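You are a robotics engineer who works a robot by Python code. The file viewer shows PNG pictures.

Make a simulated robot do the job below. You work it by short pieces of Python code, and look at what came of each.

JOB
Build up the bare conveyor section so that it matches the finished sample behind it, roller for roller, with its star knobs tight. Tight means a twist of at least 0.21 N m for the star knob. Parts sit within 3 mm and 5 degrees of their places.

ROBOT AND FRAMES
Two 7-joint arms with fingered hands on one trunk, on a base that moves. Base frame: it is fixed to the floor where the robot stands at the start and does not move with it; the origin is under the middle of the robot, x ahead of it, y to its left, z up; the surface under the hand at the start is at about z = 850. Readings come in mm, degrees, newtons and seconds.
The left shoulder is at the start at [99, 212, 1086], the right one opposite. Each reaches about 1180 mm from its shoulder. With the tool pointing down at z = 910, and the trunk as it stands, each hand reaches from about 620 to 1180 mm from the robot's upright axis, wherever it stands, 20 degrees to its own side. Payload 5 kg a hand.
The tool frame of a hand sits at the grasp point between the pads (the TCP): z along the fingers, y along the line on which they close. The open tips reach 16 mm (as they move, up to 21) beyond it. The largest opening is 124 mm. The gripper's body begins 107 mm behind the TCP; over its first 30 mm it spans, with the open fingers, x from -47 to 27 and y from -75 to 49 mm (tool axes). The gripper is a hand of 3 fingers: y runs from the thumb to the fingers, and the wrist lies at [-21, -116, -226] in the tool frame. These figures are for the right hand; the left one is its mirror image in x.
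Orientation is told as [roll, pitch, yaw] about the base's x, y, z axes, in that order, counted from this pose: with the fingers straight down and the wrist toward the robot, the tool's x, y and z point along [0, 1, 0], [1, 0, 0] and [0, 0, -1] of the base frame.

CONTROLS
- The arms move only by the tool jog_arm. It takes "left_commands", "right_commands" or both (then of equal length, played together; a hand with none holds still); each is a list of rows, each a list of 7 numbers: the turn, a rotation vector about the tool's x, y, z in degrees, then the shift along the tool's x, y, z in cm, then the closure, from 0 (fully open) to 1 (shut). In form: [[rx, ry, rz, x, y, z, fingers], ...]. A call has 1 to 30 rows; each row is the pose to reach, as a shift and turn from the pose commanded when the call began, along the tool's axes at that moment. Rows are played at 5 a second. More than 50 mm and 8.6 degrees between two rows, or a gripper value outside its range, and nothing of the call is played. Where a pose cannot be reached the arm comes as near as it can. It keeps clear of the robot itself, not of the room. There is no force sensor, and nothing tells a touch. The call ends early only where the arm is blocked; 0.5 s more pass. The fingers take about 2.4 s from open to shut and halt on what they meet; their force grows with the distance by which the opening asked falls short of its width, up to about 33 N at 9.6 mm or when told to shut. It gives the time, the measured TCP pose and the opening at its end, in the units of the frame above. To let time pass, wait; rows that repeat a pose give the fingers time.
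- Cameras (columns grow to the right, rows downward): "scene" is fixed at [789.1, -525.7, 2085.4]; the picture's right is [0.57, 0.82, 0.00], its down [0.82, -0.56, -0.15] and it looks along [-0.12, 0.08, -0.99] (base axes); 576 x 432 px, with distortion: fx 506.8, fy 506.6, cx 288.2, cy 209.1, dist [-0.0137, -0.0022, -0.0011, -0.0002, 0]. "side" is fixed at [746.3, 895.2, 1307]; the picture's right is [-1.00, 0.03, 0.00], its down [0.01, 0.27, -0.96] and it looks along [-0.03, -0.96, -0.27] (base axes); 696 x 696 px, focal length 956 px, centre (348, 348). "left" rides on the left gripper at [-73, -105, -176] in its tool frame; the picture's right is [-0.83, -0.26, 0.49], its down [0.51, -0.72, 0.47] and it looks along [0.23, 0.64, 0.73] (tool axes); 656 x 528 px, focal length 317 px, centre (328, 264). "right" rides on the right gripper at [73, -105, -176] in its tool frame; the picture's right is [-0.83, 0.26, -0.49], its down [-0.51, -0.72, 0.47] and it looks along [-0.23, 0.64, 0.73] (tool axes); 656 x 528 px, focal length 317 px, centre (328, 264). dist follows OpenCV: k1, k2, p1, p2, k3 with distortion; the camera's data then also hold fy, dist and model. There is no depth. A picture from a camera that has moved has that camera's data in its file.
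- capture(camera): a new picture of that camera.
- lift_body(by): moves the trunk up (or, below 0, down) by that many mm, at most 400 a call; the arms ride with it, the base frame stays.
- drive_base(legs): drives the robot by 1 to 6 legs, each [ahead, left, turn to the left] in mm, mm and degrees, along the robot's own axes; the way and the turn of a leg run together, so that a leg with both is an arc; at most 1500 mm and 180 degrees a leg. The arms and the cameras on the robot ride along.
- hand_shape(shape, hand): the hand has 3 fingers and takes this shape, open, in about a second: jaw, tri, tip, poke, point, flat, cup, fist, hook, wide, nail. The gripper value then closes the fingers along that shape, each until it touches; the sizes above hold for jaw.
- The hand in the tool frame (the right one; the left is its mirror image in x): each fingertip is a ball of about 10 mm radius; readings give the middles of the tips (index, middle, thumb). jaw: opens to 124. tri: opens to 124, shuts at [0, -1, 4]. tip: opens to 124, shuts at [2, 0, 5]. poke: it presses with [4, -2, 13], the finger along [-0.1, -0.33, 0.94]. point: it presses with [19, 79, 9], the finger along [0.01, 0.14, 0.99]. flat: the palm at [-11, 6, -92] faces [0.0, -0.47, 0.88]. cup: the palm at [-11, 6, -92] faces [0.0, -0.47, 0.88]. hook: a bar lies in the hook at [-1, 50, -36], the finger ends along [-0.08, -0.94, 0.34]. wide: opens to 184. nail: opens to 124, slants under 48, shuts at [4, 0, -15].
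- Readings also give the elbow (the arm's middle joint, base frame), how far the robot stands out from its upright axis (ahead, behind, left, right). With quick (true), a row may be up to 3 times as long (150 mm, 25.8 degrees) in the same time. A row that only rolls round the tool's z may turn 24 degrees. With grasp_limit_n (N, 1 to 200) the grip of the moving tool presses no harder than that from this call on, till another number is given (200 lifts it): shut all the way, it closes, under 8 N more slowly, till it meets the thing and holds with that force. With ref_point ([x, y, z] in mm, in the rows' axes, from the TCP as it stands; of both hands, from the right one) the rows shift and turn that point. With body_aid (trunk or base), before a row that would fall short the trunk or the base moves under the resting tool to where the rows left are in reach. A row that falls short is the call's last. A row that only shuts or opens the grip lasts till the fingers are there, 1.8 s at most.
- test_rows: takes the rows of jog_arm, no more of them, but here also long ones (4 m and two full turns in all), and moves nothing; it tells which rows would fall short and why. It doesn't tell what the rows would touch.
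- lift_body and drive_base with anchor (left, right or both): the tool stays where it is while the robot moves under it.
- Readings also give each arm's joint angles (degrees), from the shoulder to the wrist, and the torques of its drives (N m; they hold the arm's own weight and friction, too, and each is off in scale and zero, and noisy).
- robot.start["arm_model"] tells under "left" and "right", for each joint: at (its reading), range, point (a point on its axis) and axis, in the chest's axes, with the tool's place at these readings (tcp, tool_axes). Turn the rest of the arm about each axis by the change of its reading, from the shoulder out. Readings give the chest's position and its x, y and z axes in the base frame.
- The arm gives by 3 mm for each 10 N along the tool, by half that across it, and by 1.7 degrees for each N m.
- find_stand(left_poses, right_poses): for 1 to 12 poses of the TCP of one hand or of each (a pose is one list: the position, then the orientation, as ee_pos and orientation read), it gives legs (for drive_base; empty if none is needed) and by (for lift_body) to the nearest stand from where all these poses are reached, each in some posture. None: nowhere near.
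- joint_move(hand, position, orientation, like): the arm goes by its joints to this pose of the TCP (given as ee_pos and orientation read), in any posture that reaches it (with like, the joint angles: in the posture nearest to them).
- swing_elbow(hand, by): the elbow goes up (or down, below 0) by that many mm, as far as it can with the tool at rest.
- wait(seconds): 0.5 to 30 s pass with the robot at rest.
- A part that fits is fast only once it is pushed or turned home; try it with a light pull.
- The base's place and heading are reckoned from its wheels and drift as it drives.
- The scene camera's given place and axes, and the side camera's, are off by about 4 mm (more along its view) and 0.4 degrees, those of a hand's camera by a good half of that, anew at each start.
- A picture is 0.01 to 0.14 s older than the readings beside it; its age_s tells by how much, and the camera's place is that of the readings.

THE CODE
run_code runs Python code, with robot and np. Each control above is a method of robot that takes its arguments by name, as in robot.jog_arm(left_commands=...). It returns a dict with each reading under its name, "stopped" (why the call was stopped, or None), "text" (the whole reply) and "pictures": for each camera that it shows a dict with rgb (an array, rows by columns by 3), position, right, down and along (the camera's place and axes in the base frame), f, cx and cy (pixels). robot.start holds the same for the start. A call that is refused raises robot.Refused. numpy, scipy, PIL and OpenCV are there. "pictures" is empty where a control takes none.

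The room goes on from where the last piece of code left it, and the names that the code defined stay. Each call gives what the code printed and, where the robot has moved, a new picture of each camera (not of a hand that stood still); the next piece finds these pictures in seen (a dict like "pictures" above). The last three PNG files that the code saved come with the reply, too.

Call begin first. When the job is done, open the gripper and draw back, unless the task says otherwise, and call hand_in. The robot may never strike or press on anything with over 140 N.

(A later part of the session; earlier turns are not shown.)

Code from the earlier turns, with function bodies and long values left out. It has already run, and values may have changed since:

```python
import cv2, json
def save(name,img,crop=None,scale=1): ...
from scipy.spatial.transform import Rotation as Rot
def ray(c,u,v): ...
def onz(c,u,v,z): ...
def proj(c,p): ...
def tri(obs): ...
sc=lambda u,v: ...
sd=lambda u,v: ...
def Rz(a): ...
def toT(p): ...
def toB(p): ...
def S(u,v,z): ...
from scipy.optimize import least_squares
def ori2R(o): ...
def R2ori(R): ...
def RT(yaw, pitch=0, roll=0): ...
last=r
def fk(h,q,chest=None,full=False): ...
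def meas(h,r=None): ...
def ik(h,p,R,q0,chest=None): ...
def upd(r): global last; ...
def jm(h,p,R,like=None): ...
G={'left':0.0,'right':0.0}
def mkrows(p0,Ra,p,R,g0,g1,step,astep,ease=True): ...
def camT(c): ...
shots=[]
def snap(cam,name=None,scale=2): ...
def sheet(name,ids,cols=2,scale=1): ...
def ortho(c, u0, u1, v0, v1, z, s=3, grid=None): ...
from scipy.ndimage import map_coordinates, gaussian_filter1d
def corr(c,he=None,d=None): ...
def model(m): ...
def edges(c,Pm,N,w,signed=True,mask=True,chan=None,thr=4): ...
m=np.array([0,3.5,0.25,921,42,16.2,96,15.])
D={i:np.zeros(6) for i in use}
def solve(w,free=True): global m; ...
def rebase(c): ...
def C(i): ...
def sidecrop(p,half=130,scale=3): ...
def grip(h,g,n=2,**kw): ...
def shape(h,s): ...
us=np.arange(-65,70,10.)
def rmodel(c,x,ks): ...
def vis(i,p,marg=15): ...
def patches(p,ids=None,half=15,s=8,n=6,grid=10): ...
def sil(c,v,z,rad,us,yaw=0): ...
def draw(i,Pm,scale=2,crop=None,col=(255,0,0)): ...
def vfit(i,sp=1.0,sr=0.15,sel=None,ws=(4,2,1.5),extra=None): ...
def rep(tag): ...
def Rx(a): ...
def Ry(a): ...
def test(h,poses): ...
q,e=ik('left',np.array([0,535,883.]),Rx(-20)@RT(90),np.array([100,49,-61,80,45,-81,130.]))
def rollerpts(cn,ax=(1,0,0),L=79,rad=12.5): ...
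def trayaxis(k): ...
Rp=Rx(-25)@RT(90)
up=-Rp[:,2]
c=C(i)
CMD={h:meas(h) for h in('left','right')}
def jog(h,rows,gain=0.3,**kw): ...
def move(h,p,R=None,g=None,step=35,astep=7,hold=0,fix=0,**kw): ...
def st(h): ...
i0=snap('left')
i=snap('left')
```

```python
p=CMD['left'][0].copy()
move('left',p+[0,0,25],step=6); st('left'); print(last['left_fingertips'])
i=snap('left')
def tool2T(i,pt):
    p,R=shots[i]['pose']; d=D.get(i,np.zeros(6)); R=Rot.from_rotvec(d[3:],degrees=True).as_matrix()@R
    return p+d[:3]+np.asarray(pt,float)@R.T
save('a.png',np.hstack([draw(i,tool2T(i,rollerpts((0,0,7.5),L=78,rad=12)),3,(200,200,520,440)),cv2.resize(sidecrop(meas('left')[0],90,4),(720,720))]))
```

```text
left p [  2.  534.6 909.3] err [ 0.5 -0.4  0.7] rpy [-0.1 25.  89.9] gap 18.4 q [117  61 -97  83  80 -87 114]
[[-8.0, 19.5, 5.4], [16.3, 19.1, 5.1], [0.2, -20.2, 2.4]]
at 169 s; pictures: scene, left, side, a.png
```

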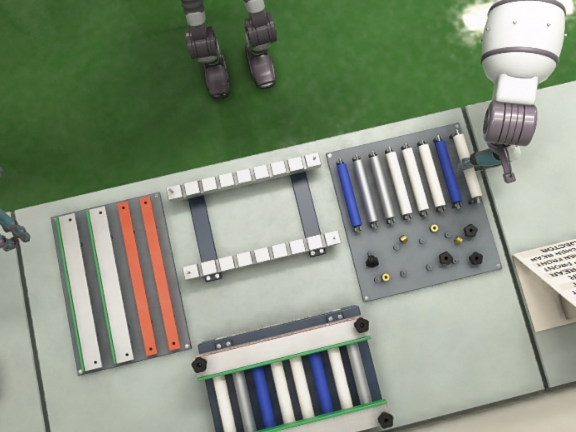

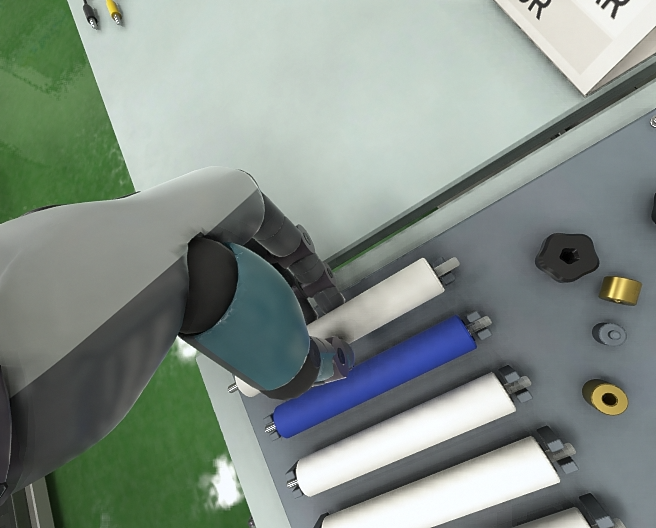

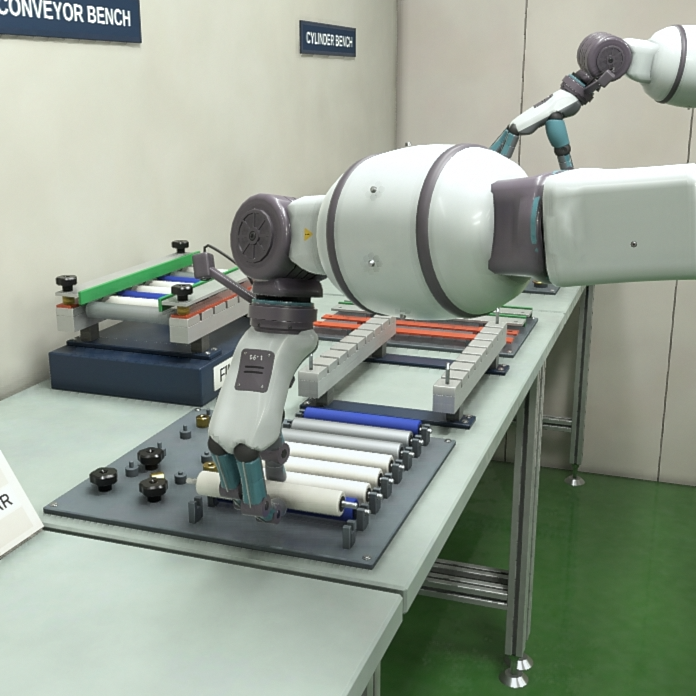

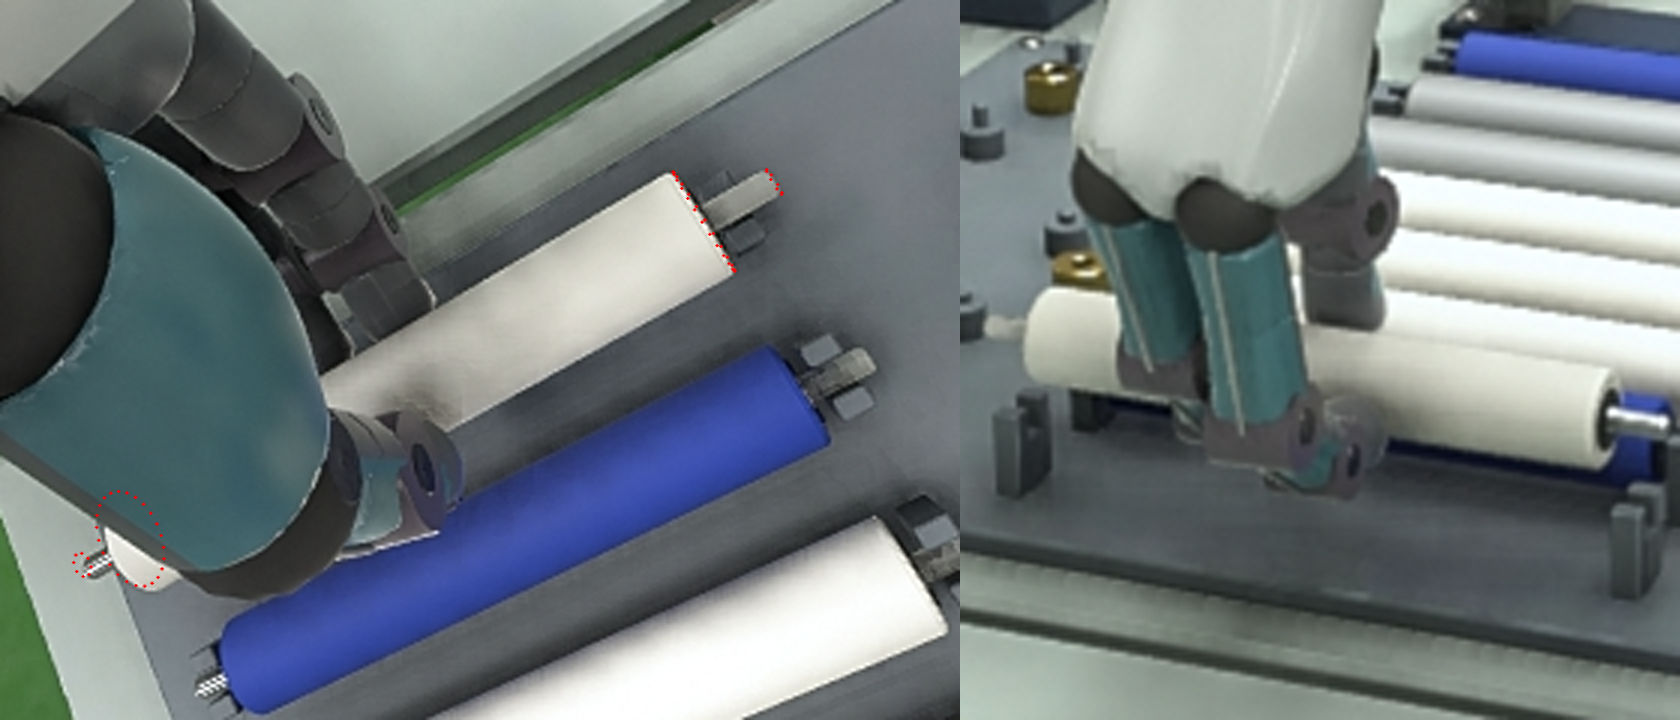

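```python
def camTool(i):
    c=dict(corr(shots[i])); p,R=shots[i]['pose']
    c['position']=R.T@(c['position']-p)
    for k in('right','down','along'): c[k]=R.T@c[k]
    return c
def prof_edge(c,P0,P1,T,w,ch,signed=True,thr=6):
    # P0 model points, P1 = points just outside, T = tangent offsets
    uv=proj(c,P0); tt=proj(c,P0+T*.5)-uv; tt/=np.linalg.norm(tt,axis=1,keepdims=True)
    n=np.stack([tt[:,1],-tt[:,0]],-1); n*=np.sign((n*(proj(c,P1)-uv)).sum(1))[:,None]
    ss=np.arange(-w-2,w+2.01,.25); d=0
    chs=[ch] if ch.ndim==2 else [ch[...,j] for j in range(ch.shape[2])]
    for g in chs:
        prof=0
        for a in(-1.5,-.5,.5,1.5):
            q=uv[:,None]+ss[None,:,None]*n[:,None]+a*tt[:,None]; prof=prof+map_coordinates(g,[q[...,1],q[...,0]],order=1,mode='nearest')/4
        dd=-gaussian_filter1d(prof,2.5,axis=1,order=1)*4
        d=d+(dd if signed else dd**2)
    if not signed: d=np.sqrt(d)
    d2=d[:,8:-8]; j=d2.argmax(1); ii=np.arange(len(j)); ok=(j>0)&(j<d2.shape[1]-1)&(d2[ii,j]>thr)
    H,W=ch.shape[:2]; ok&=(uv[:,0]>4)&(uv[:,0]<W-4)&(uv[:,1]>4)&(uv[:,1]<H-4)
    a,b,c_=d[ii,j+7],d[ii,j+8],d[ii,j+9]; off=ss[j+8]+.125*(a-c_)/np.minimum(a-2*b+c_,-1e-6)
    return ok,uv+off[:,None]*n,n
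RR,RL=12.0,78.0
def rollhand(i,x0=None):
    c=camTool(i); ch=c['rgb'].astype(float)
    def mod(x):
        cn=np.array([x[0],x[1],x[2]]); ax=np.array([1,x[3]/94,x[4]/94]); ax/=np.linalg.norm(ax)
        d=c['position']-cn; d-=ax*(d@ax); L=np.linalg.norm(d); e1=d/L; e2=np.cross(ax,e1); cb=RR/L; sb=np.sqrt(1-cb*cb)
        P0=[];P1=[];T=[]
        for s_ in(1,-1):
            n=cb*e1+s_*sb*e2
            for t in np.arange(-72,-18,4.): P0.append(cn+t*ax+RR*n);P1.append(P0[-1]+n);T.append(ax)
        for a in np.radians(np.arange(-50,51,12.5)):
            n=np.cos(a)*e1+np.sin(a)*e2
            if abs(a)<.3: continue
            P0.append(cn-RL*ax+(RR-.5)*n);P1.append(P0[-1]-ax);T.append(np.cross(ax,n))
        return np.array(P0),np.array(P1),np.array(T)
    xp=np.array([0,0,7.5,0,0.]) if x0 is None else np.array(x0,float); x=xp.copy()
    for w in(4,2.5,1.5):
        ok,q,n=prof_edge(c,*mod(x),w,ch,False)
        def f(x):
            e=((proj(c,mod(x)[0][ok])-q[ok])*n[ok]).sum(1)/.5
            return np.r_[np.sign(e)*np.sqrt(np.log1p(e*e)),(x-xp)/[3,1,1.5,1.5,1.5]]
        x=least_squares(f,x).x
    return x,int(ok.sum())
def rolltool(x): return rollerpts(x[:3],np.array([1,x[3]/94,x[4]/94]),RL,RR)
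print(rollhand(i))
move('left',(0,480,1010),Rx(-10)@RT(70),step=25,astep=5)
move('left',(0,330,1010),Rx(10)@RT(-30),step=25,astep=6)
Rq=Rx(20)@RT(-90); upq=-Rq[:,2]
move('left',np.array([0,105,990])+upq*7.5,Rq,step=25,astep=6); st('left')
move('left',np.array([0,105,940])+upq*7.5,Rq,step=15); st('left'); print(last['left_fingertips'])
def rollstate(x0=None):
    i=snap('left'); d,n=vfit(i); x,nn=rollhand(i,x0); ax=np.array([1,x[3]/94,x[4]/94])
    ends=tool2T(i,[x[:3]-90*ax,x[:3],x[:3]+90*ax]); print('d',d,n,'inhand',x,nn,'ends',ends.tolist() and np.round(ends,1).tolist())
    return i,x,ends
i,x,ends=rollstate()
save('a.png',draw(i,np.vstack([tool2T(i,rolltool(x)),model(m)[0]]),3,(200,100,620,460)))
```

```text
(array([ 0. , -2.4,  5. ,  0.4,  2.5]), 34)
left p [ -1.4 102.3 997.1] err [-1.  -0.1  0. ] rpy [  0.   19.9 -90. ] gap 17.7 q [122  30 -94  83 104 -75 -38]
left p [  0.  103.8 946.9] err [ 0.   0.9 -0.1] rpy [ -0.1  19.8 -89.9] gap 17.7 q [118  30 -96  83 102 -71 -39]
[[-9.6, 17.9, 5.3], [16.3, 19.1, 5.1], [0.2, -20.2, 2.4]]
d [-0.3  0.5  1.5  0.   0.1  0.1] 124 inhand [-0.9  0.2  6.3 -0.1  0.8] 34 ends [[-91.1, 105.5, 943.4], [-1.1, 106.2, 942.4], [88.9, 106.9, 941.3]]
at 178 s; pictures: scene, left, side, a.png
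```

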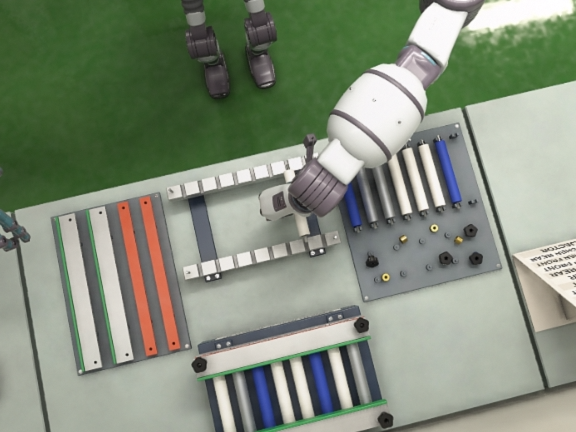

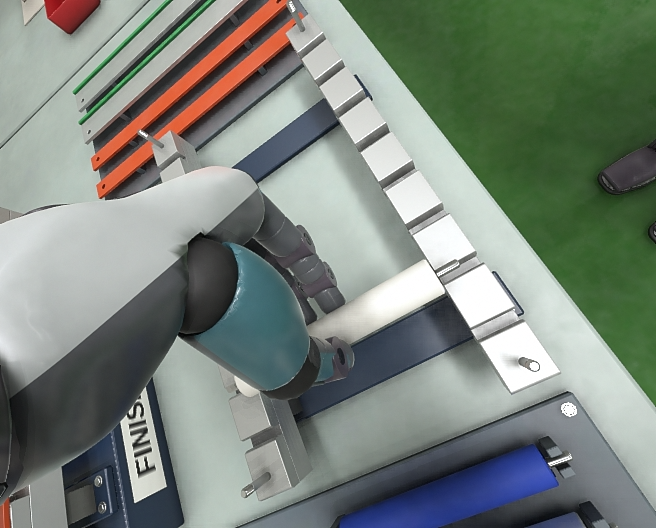

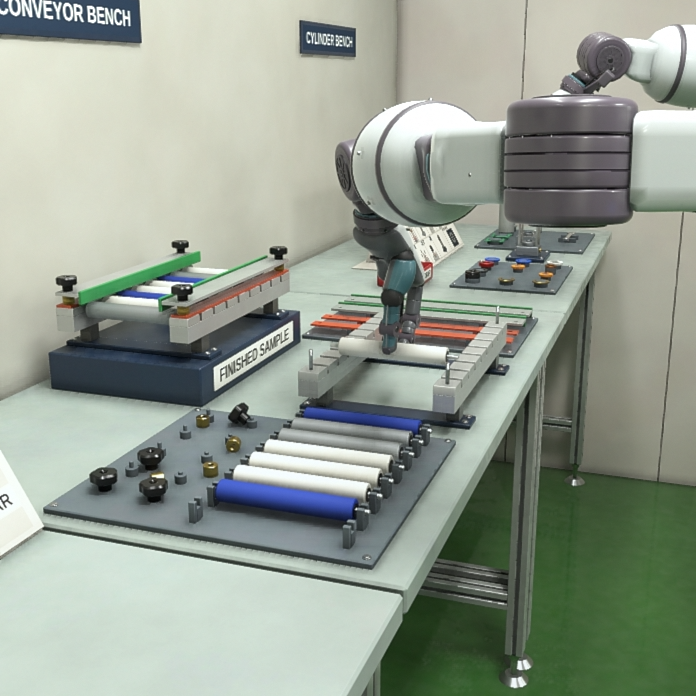

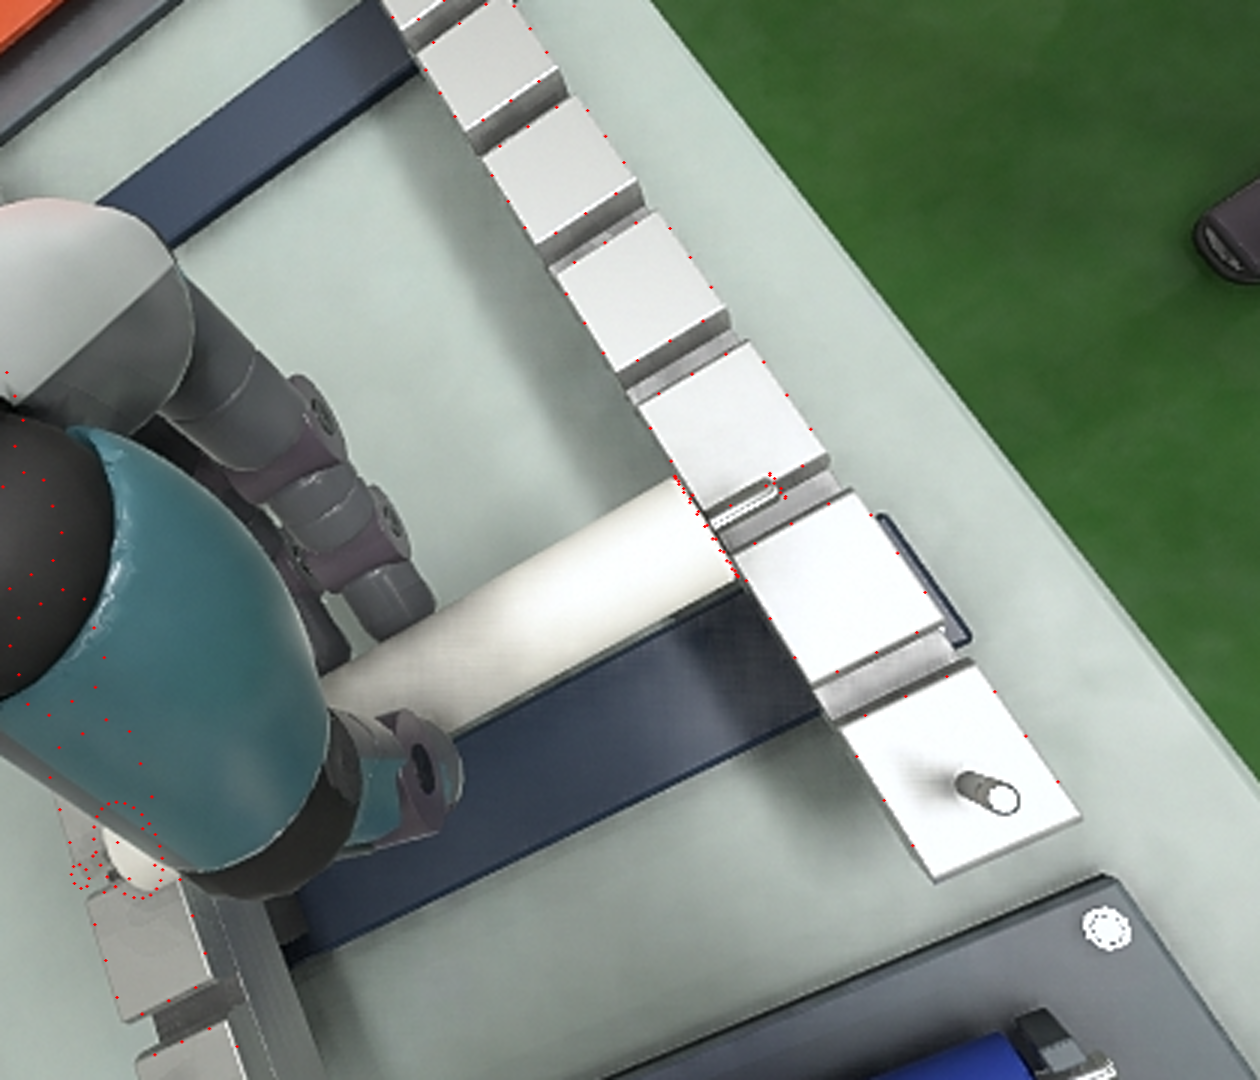

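```python
move('left',np.array([0.6,104.3,926])+upq*7.5,Rq,step=5); st('left')
i,x,ends=rollstate(); a=draw(i,tool2T(i,rolltool([0,0,7.5,0,0])),3,(200,200,520,440))
move('left',np.array([0.6,104.3,916])+upq*7.5,Rq,step=4,gain=0); st('left')
i,x,ends=rollstate(); print(last['left_fingertips'])
save('a.png',np.hstack([a,draw(i,tool2T(i,rolltool([0,0,7.5,0,0])),3,(200,200,520,440))]))
```

```text
left p [ -0.2 100.8 934. ] err [-0.6 -0.7  0.7] rpy [  0.   19.9 -89.9] gap 17.7 q [118  29 -97  82 102 -70 -39]
d [-0.6 -1.  -0.1  0.   0.2 -0. ] 128 inhand [ 0.1 -2.1  7.2  0.3  1.4] 34 ends [[-90.8, 103.9, 929.4], [-0.8, 104.2, 927.8], [89.2, 104.5, 926.3]]
left p [  0.1 101.4 921.7] err [-0.5 -0.3 -1.3] rpy [  0.   19.8 -89.9] gap 17.7 q [117  29 -97  82 102 -70 -39]
d [-0.9 -0.2  0.4  0.   0.1 -0. ] 134 inhand [ 0.5 -2.   6.1  1.   1.5] 33 ends [[-90.3, 105.5, 918.9], [-0.3, 105.2, 917.0], [89.7, 105.0, 915.2]]
[[-9.6, 17.9, 5.3], [16.3, 19.1, 5.1], [0.2, -20.2, 3.5]]
at 180 s; pictures: scene, left, side, a.png
```

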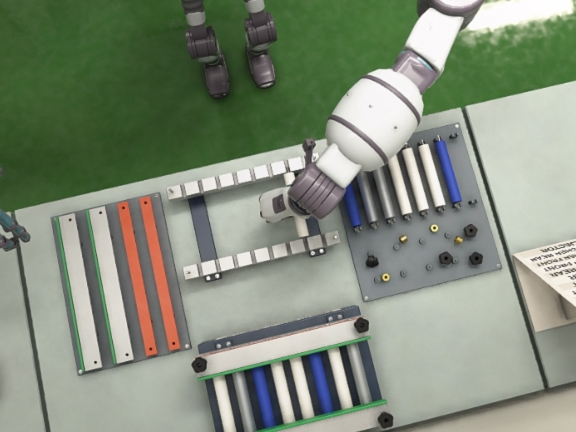

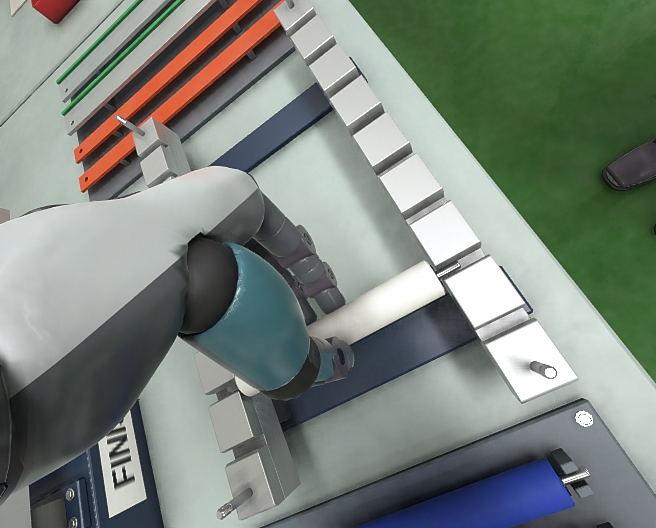

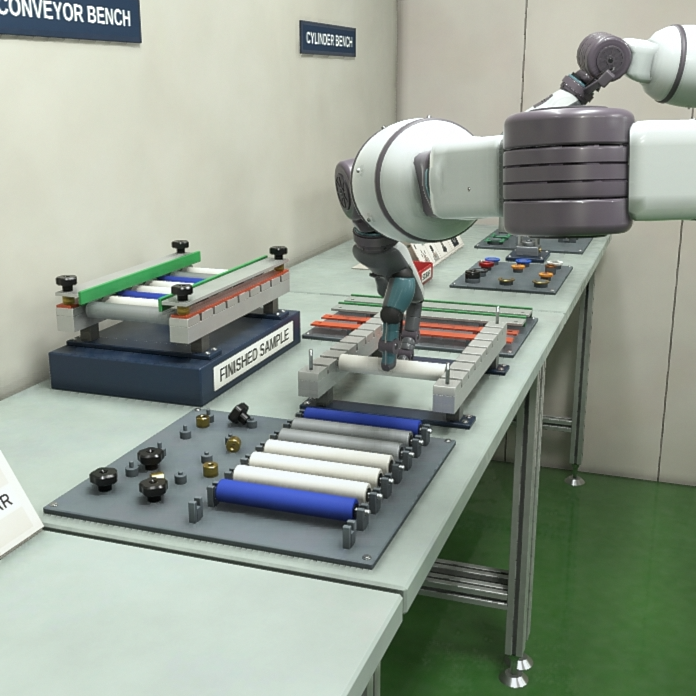

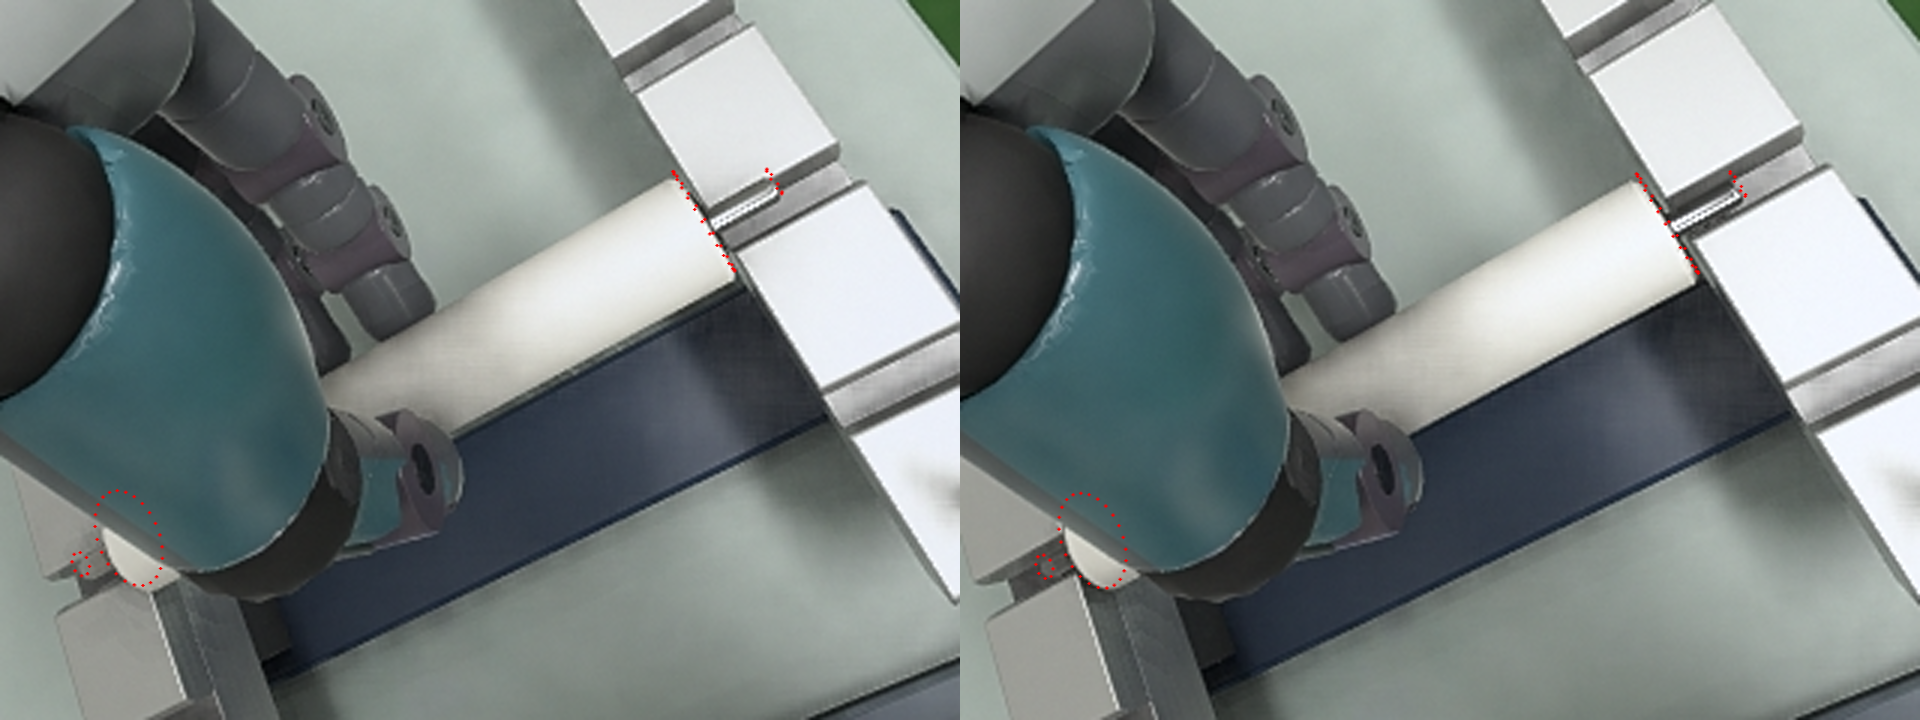

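```python
move('left',np.array([0.6,104.8,912.5])+upq*7.5,Rq,step=4,gain=0); st('left')
i,x,ends=rollstate(); a=draw(i,tool2T(i,rolltool([0,0,7.5,0,0])),3,(200,200,520,440))
grip('left',0.76,3); st('left')
move('left',CMD['left'][0]+upq*50,Rq,step=12); st('left')
i=snap('left'); vfit(i)
save('a.png',np.hstack([a,draw(i,rollerpts((0,105,910.5),L=RL,rad=RR),3,(200,200,520,440))]))
```

```text
left p [  1.1 101.4 919.3] err [ 0.5 -0.9 -0.2] rpy [  0.   19.8 -89.9] gap 17.7 q [117  29 -97  82 101 -70 -39]
d [ 0.9 -0.5  0.9 -0.1  0.1  0. ] 136 inhand [-2.3 -2.3  6.5  0.9  1.4] 34 ends [[-90.3, 105.4, 916.7], [-0.3, 105.3, 914.9], [89.7, 105.1, 913.1]]
left p [  1.  101.5 918.8] err [ 0.4 -0.8 -0.7] rpy [  0.   19.8 -89.9] gap 29.3 q [117  29 -97  82 101 -69 -39]
left p [ -0.1  84.4 965.9] err [-0.5 -0.5 -0.4] rpy [  0.1  20.3 -89.9] gap 29.3 q [120  28 -96  82 103 -72 -38]
at 184 s; pictures: scene, left, side, a.png
```

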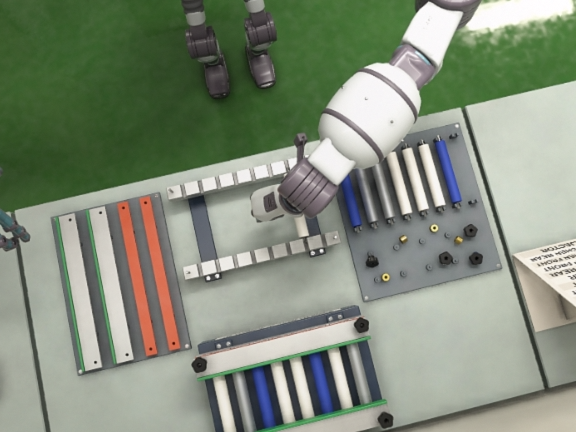

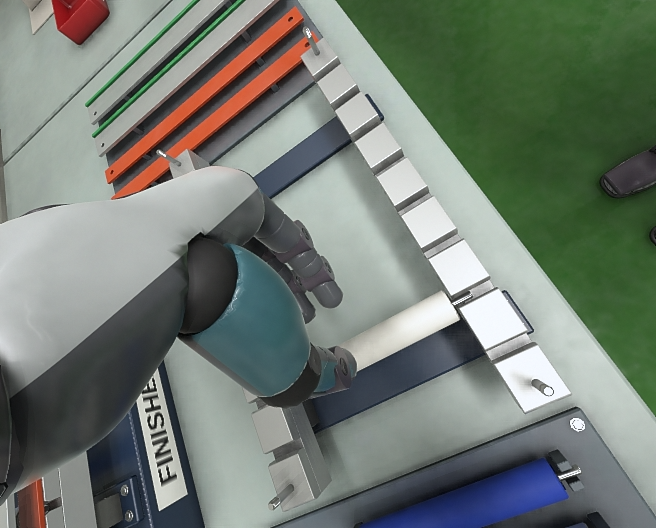

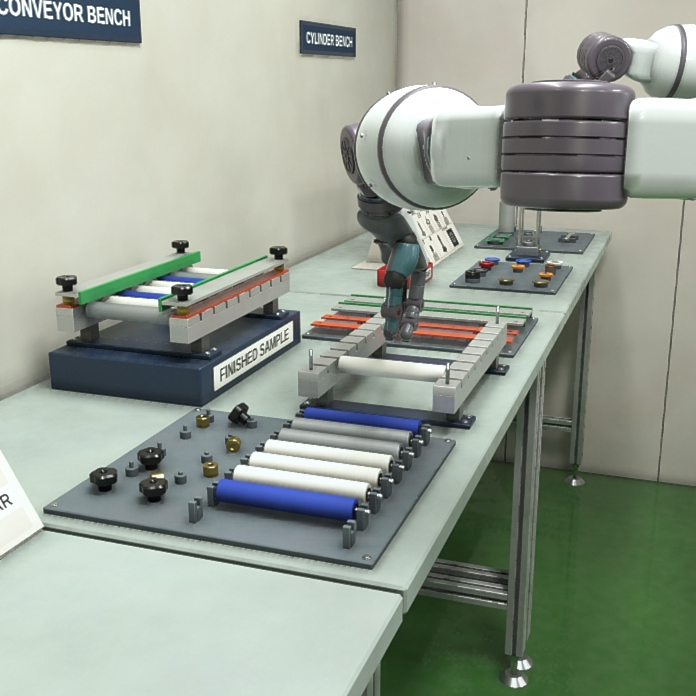

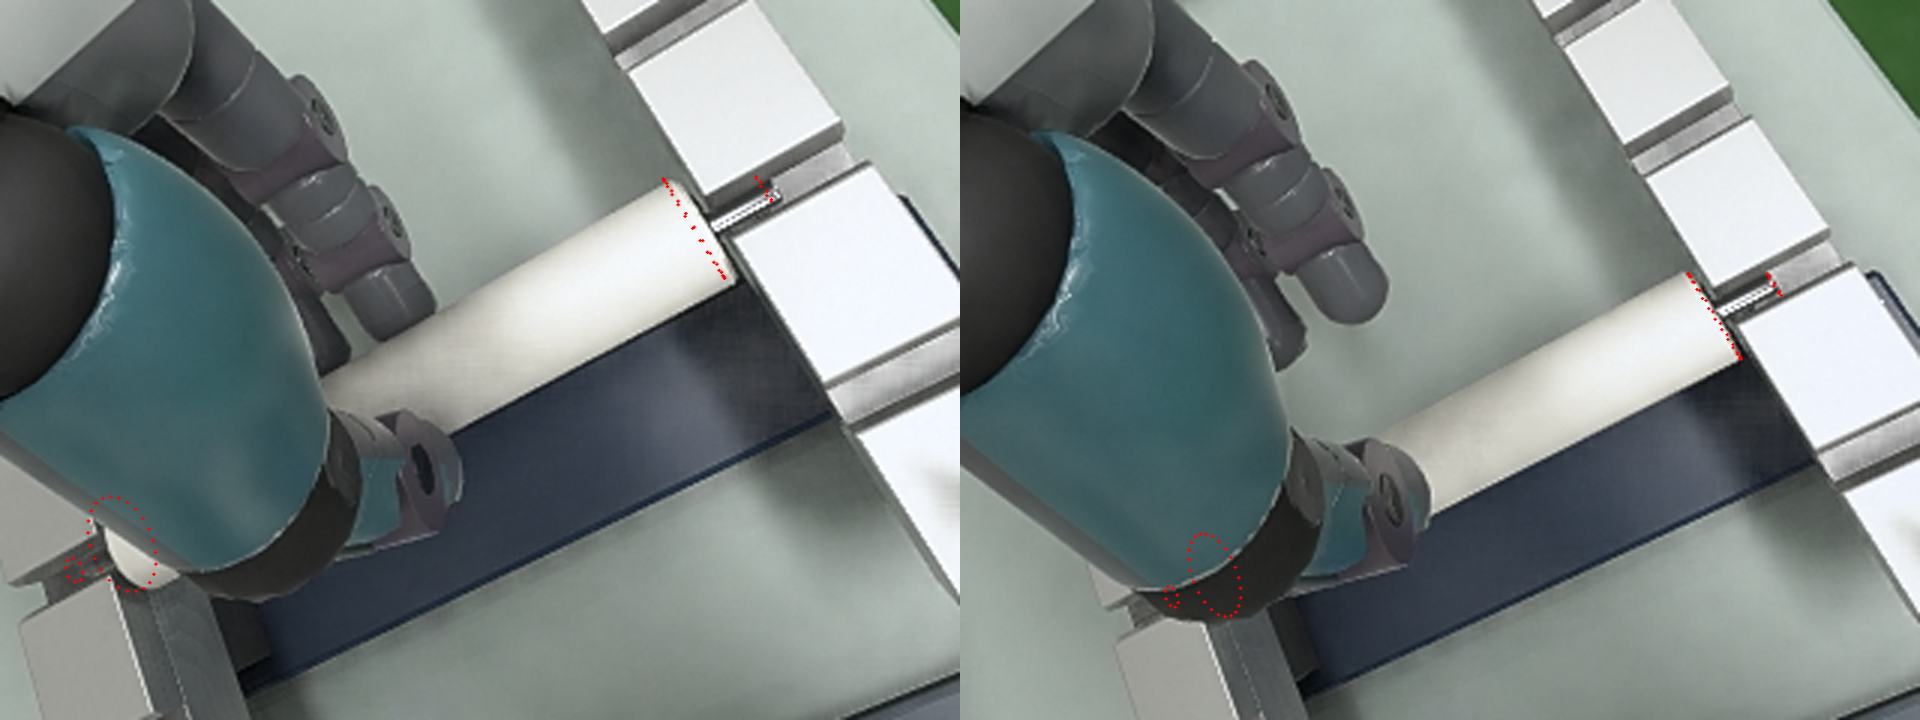

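```python
r=robot.capture(camera='left'); print([k for k in r.keys()]); print(r['text'])
CT={}
for h in('left','right'):
    A=[];Rs=[]
    for c in shots:
        if c['cam']==h:
            p,R=c['pose']; A.append(R.T@(c['position']-p)); Rs.append(R.T@np.array([c['right'],c['down'],c['along']]).T)
    A=np.array(A); CT[h]=(np.median(A,0),Rot.from_matrix(Rs).mean().as_matrix()); print(h,np.round(CT[h][0],2),np.round(A.std(0),2)); 
    if h=='left': print(A[-12:])
```

```text
['stopped', 'text', 'taken', 'pictures']
taken
left [ -73.3 -105.3 -176.3] [0.9 1.  0.8]
[[ -73.2 -106.5 -176.3]
 [ -73.3 -106.8 -176.1]
 [ -73.3 -106.8 -176.1]
 [ -72.4 -106.9 -176.5]
 [ -71.7 -104.4 -176.9]
 [ -70.9 -105.2 -176.9]
 [ -72.  -104.9 -176.7]
 [ -72.9 -102.3 -176.1]
 [ -72.  -105.2 -176. ]
 [ -71.3 -104.7 -177. ]
 [ -74.4 -104.7 -176.5]
 [ -72.5 -106.4 -176.8]]
right [  72.  -103.9 -176.9] [1.1 1.2 0.6]
at 184 s; pictures: none, as the robot has not moved
```

```python
CT['right']=(np.array([72.7,-104.7,-176.4]),CT['right'][1]); CT['left']=(np.array([-73.2,-105.2,-176.3]),CT['left'][1])
def campose(c):
    Rc=np.array([c['right'],c['down'],c['along']]).T; u,_,vt=np.linalg.svd(Rc); R=u@vt@CT[c['cam']][1].T
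    return c['position']-R@CT[c['cam']][0],R
for c in shots:
    if c['cam'] in CT: c['read']=c['pose']; c['pose']=campose(c)
def snap(cam,name=None,scale=2):
    r=robot.capture(camera=cam); c=camT(r['pictures'][cam]); c['cam']=cam
    if cam in CT: c['read']=meas(cam); c['pose']=campose(c); c['cmd']=CMD[cam]
    shots.append(c)
    if name: save(name,c['rgb'],None,scale)
    return len(shots)-1
seq=[(0,0,0),(3,0,0),(0,3,0),(0,0,3),(-3,0,0),(0,-3,0),(0,0,-3),(1,0,0),(-1,0,0),(0,20,0),(0,-20,0),(0,0,-20),(0,0,20)]+[(0.7,0,0)]*6+[(-0.7,0,0)]*6+[(0,0.7,0)]*4+[(10,0,0),(0,0,0),(0,0,0),(-10,0,0),(0,0,0),(0,0,0),(0,10,0),(0,0,0),(0,0,0)]
cs=np.cumsum(np.array(seq,float),0)+[-0.3,98.3,999.5]
np.set_printoptions(precision=2)
for j,cc in enumerate(cs):
    i=45+j; print(seq[j],'read',shots[i]['read'][0]-cc,'cam',shots[i]['pose'][0]-cc,'vis',tool2T(i,[0,0,0])-cc)
```

```text
(0, 0, 0) read [ 0.07  0.23 -0.1 ] cam [ 0.84 -0.09  1.07] vis [ 0.39 -0.05  1.33]
(3, 0, 0) read [-0.12  1.29  0.1 ] cam [ 0.44 -0.33 -0.22] vis [0.48 0.18 1.12]
(0, 3, 0) read [ 1.03  0.64 -0.3 ] cam [-0.14 -0.32  0.86] vis [ 0.63 -0.01  1.1 ]
(0, 0, 3) read [0.56 0.46 1.  ] cam [ 2.15 -0.43  0.39] vis [ 0.71 -0.41  1.28]
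(-3, 0, 0) read [0.54 0.82 0.2 ] cam [0.71 1.56 0.74] vis [0.68 0.48 1.46]
(0, -3, 0) read [0.98 2.07 1.1 ] cam [-0.02  0.79  0.96] vis [0.97 0.3  1.33]
(0, 0, -3) read [1.55 1.43 0.3 ] cam [ 0.94  0.28 -0.29] vis [0.95 0.44 1.02]
(1, 0, 0) read [0.56 1.11 0.4 ] cam [ 0.01  0.07 -0.09] vis [-0.02  0.2   1.18]
(-1, 0, 0) read [1.52 1.2  0.5 ] cam [ 1.02  0.05 -0.08] vis [0.97 0.26 1.24]
(0, 20, 0) read [0.11 0.86 0.9 ] cam [ 1.4  -0.01  0.66] vis [0.16 0.19 1.32]
(0, -20, 0) read [0.19 0.49 0.6 ] cam [ 1.13 -0.66  1.54] vis [ 0.66 -0.84  1.7 ]
(0, 0, -20) read [0.43 1.54 0.4 ] cam [0.74 0.77 0.91] vis [1.12 0.59 1.62]
(0, 0, 20) read [0.31 0.75 1.1 ] cam [1.89 1.62 1.25] vis [1.11 0.22 1.93]
(0.7, 0, 0) read [-0.23  0.59  1.1 ] cam [1.25 1.41 1.25] vis [0.75 0.16 1.7 ]
(0.7, 0, 0) read [1.33 0.27 1.6 ] cam [-0.03 -0.58  0.32] vis [ 0.83 -0.06  1.75]
(0.7, 0, 0) read [0.54 0.23 1.6 ] cam [-0.79 -0.61  0.34] vis [ 0.11 -0.19  1.78]
(0.7, 0, 0) read [1.26 0.98 1.6 ] cam [0.21 0.78 0.93] vis [0.58 0.58 1.81]
(0.7, 0, 0) read [0.56 0.98 1.6 ] cam [-0.46  0.76  0.96] vis [-0.05  0.61  1.77]
(0.7, 0, 0) read [1.07 1.76 0.9 ] cam [1.23 0.56 1.06] vis [0.16 0.42 1.78]
(-0.7, 0, 0) read [1.8  1.66 0.9 ] cam [1.86 0.52 1.07] vis [0.88 0.28 1.73]
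(-0.7, 0, 0) read [-0.04  1.03  1.7 ] cam [0.   1.81 1.3 ] vis [0.56 0.53 1.69]
(-0.7, 0, 0) read [0.66 1.03 1.7 ] cam [0.73 1.93 1.27] vis [1.21 0.63 1.75]
(-0.7, 0, 0) read [1.46 1.06 1.  ] cam [1.36 0.76 1.54] vis [1.01 0.82 1.67]
(-0.7, 0, 0) read [1.21 1.03 1.  ] cam [-0.03  1.35  1.07] vis [0.73 1.2  1.66]
(-0.7, 0, 0) read [1.91 1.03 1.  ] cam [0.6  1.4  1.04] vis [1.38 1.19 1.68]
(0, 0.7, 0) read [1.82 0.29 1.  ] cam [0.6  0.61 1.02] vis [1.37 0.45 1.63]
(0, 0.7, 0) read [ 1.82 -0.41  1.  ] cam [ 0.6  -0.09  1.02] vis [ 1.38 -0.27  1.65]
(0, 0.7, 0) read [0.96 1.46 1.1 ] cam [1.81 0.58 1.45] vis [0.72 0.44 1.65]
(0, 0.7, 0) read [1.32 2.07 0.  ] cam [0.13 1.52 1.3 ] vis [0.83 0.69 1.64]
(10, 0, 0) read [-0.03  1.79  0.7 ] cam [0.57 0.47 1.48] vis [0.45 0.27 1.5 ]
(0, 0, 0) read [-0.03  1.79  0.7 ] cam [0.6  0.45 1.47] vis [0.47 0.36 1.6 ]
(0, 0, 0) read [-0.03  1.79  0.7 ] cam [0.58 0.54 1.58] vis [0.45 0.39 1.69]
(-10, 0, 0) read [1.24 1.72 0.8 ] cam [0.08 1.74 0.49] vis [0.36 1.55 1.9 ]
(0, 0, 0) read [1.34 1.43 0.6 ] cam [0.14 1.51 0.32] vis [0.55 1.29 1.62]
(0, 0, 0) read [1.34 1.43 0.5 ] cam [0.15 1.51 0.32] vis [0.56 1.28 1.56]
(0, 10, 0) read [1.62 0.08 1.4 ] cam [0.56 0.77 1.46] vis [0.43 1.02 1.72]
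(0, 0, 0) read [1.74 0.03 1.4 ] cam [0.65 0.69 1.42] vis [0.55 0.79 1.61]
(0, 0, 0) read [1.74 0.03 1.4 ] cam [0.65 0.68 1.42] vis [0.55 0.77 1.58]
at 184 s; pictures: none, as the robot has not moved
```

```python
np.set_printoptions(precision=1)
_jog=jog
def jog(h,rows,gain=0.15,**kw): return _jog(h,rows,gain=gain,**kw)
GD=6.5
def turnto(p,R,via,h='left',step=30):
    # go to p,R by way of an intermediate orientation
    p0=CMD[h][0]; move(h,(p0+np.array(p))/2,via,step=step,astep=6); move(h,p,R,step=step,astep=6)
def pick(k,side):
    R=Rx(-25)@RT(90) if side>0 else Rx(25)@RT(-90); up=-R[:,2]; ax=trayaxis(k)
    p=CMD['left'][0]; move('left',(0,p[1],1000),g=0.76,step=25)
    hov=np.array([1.3,(ax+up*60)[1],1000])
    if CMD['left'][1][:,0]@R[:,0]<0: turnto(hov,R,RT(0))
    else: move('left',hov,R)
    move('left',ax+up*50,R,step=25); move('left',ax+up*20,R,step=12); 
    i=snap('left'); a=draw(i,rollerpts(ax,L=RL,rad=RR),2,(200,200,520,440))
    move('left',ax+up*GD,R,step=6,gain=0); st('left')
    grip('left',1.0,3,grasp_limit_n=15); i=snap('left'); x0,_=rollhand(i,[0,0,GD,0,0]); b=draw(i,tool2T(i,rolltool([0,0,GD,0,0])),2,(200,200,520,440))
    move('left',CMD['left'][0]+[0,0,25],step=6,gain=0); st('left'); i=snap('left'); x1,_=rollhand(i,[0,0,GD,0,0]); print('in hand',x0,x1,last['left_fingertips'])
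    save('a.png',np.hstack([a,b,draw(i,tool2T(i,rolltool([0,0,GD,0,0])),2,(200,200,520,440))]))
    assert 15<last['left_finger_gap']<25
def place(s_,side):
    R=Rx(-25)@RT(90) if side>0 else Rx(25)@RT(-90); up=-R[:,2]; v=-147+42*s_
    p=CMD['left'][0]; move('left',(0,p[1],1005),step=20)
    if CMD['left'][1][:,0]@R[:,0]<0: turnto((0,max(v,200),1005),R,RT(0),step=25)
    move('left',np.array([0,v,995])+up*GD,R,step=25); move('left',np.array([0,v,938])+up*GD,R,step=15)
    i,x,ends=rollstate([0,0,GD,0,0]); a=draw(i,tool2T(i,rolltool(x)),2,(200,200,520,440))
    e=np.array([0,v])-ends[1,:2]; print('corr',e); assert np.abs(e).max()<3.5 and abs(ends[0,1]-ends[2,1])<3.5
    p=CMD['left'][0]+[e[0],e[1],0]
    move('left',p+[0,0,-12],R,step=5,gain=0); i,x,ends=rollstate([0,0,GD,0,0]); b=draw(i,tool2T(i,rolltool(x)),2,(200,200,520,440))
    e=np.array([0,v])-ends[1,:2]; assert np.abs(e).max()<2.5
    p[:2]+=0.6*e
    move('left',p+[0,0,-26],R,step=4,gain=0); st('left'); i,x,ends=rollstate([0,0,GD,0,0])
    assert ends[:,2].max()<918.5
    grip('left',0.76,3); move('left',CMD['left'][0]+up*50,R,step=12)
    i=snap('left'); vfit(i); save('b.png',np.hstack([a,b,draw(i,rollerpts((0,v,910.5),L=RL,rad=RR),2,(200,200,520,440))]))
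pick(6,+1)
```

```text
left p [  1.3 493.5 883.9] err [0.  0.7 1.5] rpy [ 0.1 25.  89.8] gap 29.5 q [ 116   58 -100   85   80  -84  118]
left p [  1.8 493.2 907.7] err [0.5 0.5 0.3] rpy [ 0.2 25.  89.8] gap 20.1 q [118  58 -99  86  80 -87 118]
in hand [-0.5 -2.2  5.   0.7  1.4] [-0.5 -2.2  5.   1.   1.5] [[-8.9, 19.0, 5.0], [15.9, 18.7, 5.2], [0.1, -20.9, 3.1]]
at 198 s; pictures: scene, left, side, a.png
```

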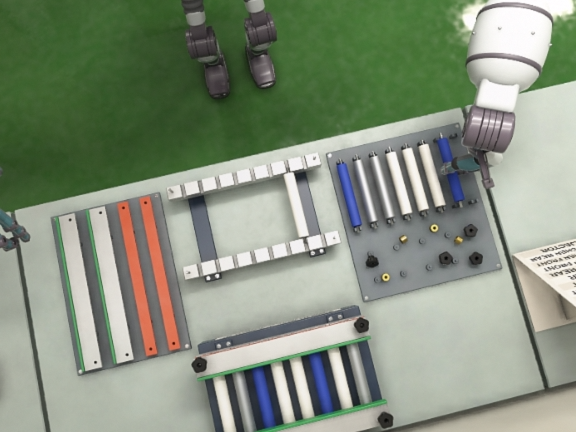

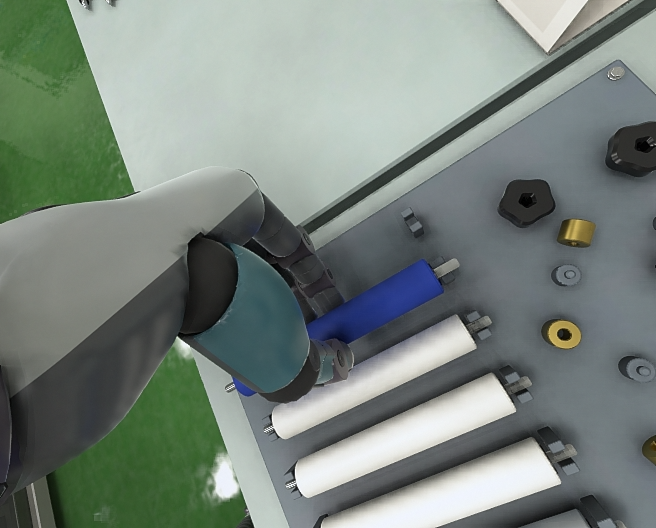

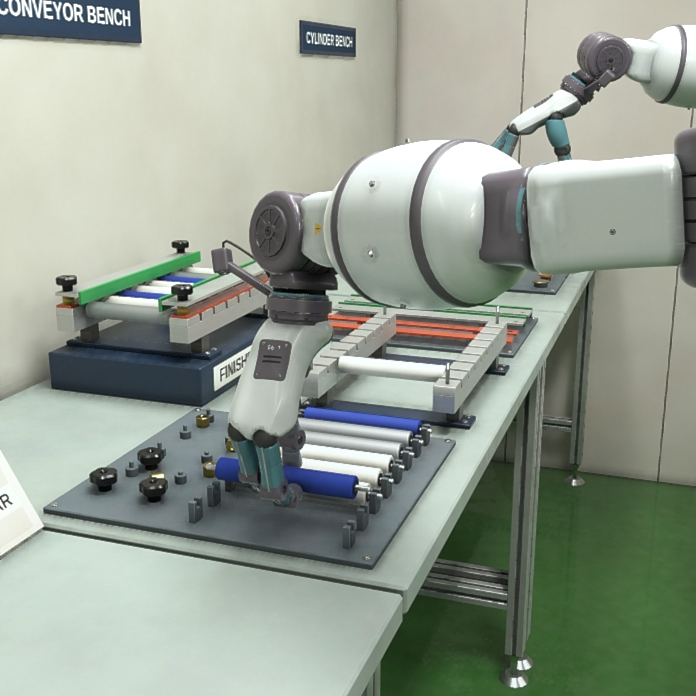

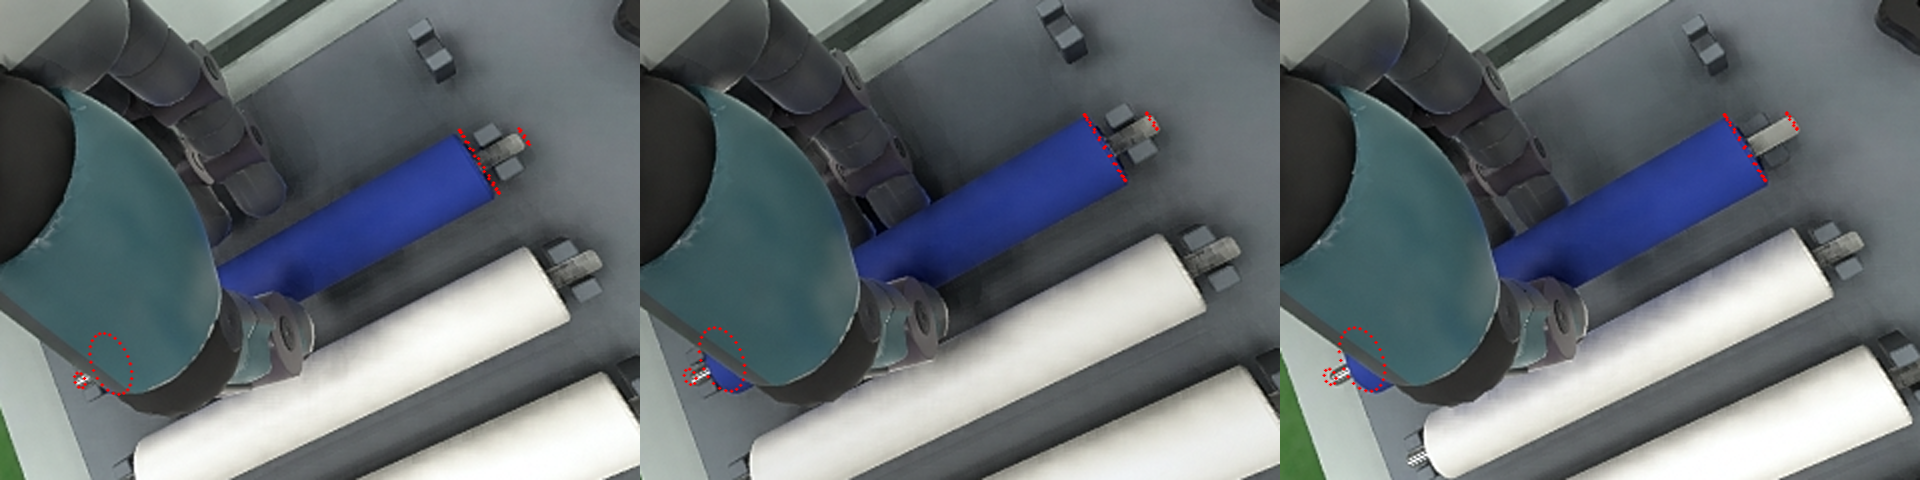

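```python
RR=12.25
place(5,-1)
```

```text
d [ 0.9  0.1  0.9 -0.   0.   0. ] 134 inhand [-1.8 -1.4  7.1  1.2  0. ] 34 ends [[-92.3, 64.3, 938.1], [-2.3, 63.5, 937.5], [87.7, 62.6, 936.9]]
corr [ 2.3 -0.5]
d [-0.1 -0.6  1.  -0.   0.1 -0.1] 135 inhand [-0.5 -1.4  7.1  1.3 -0.1] 32 ends [[-88.8, 64.0, 926.5], [1.2, 63.1, 925.9], [91.2, 62.3, 925.3]]
left p [  2.7  59.7 917.5] err [ 1.3 -0.  -0.2] rpy [  0.1  25.3 -89.8] gap 20.6 q [ 120   23 -100   79  100  -72  -35]
d [ 0.1 -0.8  0.5 -0.   0.1 -0.1] 135 inhand [-0.5 -1.5  6.9  1.2  0.1] 33 ends [[-88.8, 63.8, 913.0], [1.2, 63.2, 912.3], [91.2, 62.5, 911.6]]
at 215 s; pictures: scene, left, side, b.png
```

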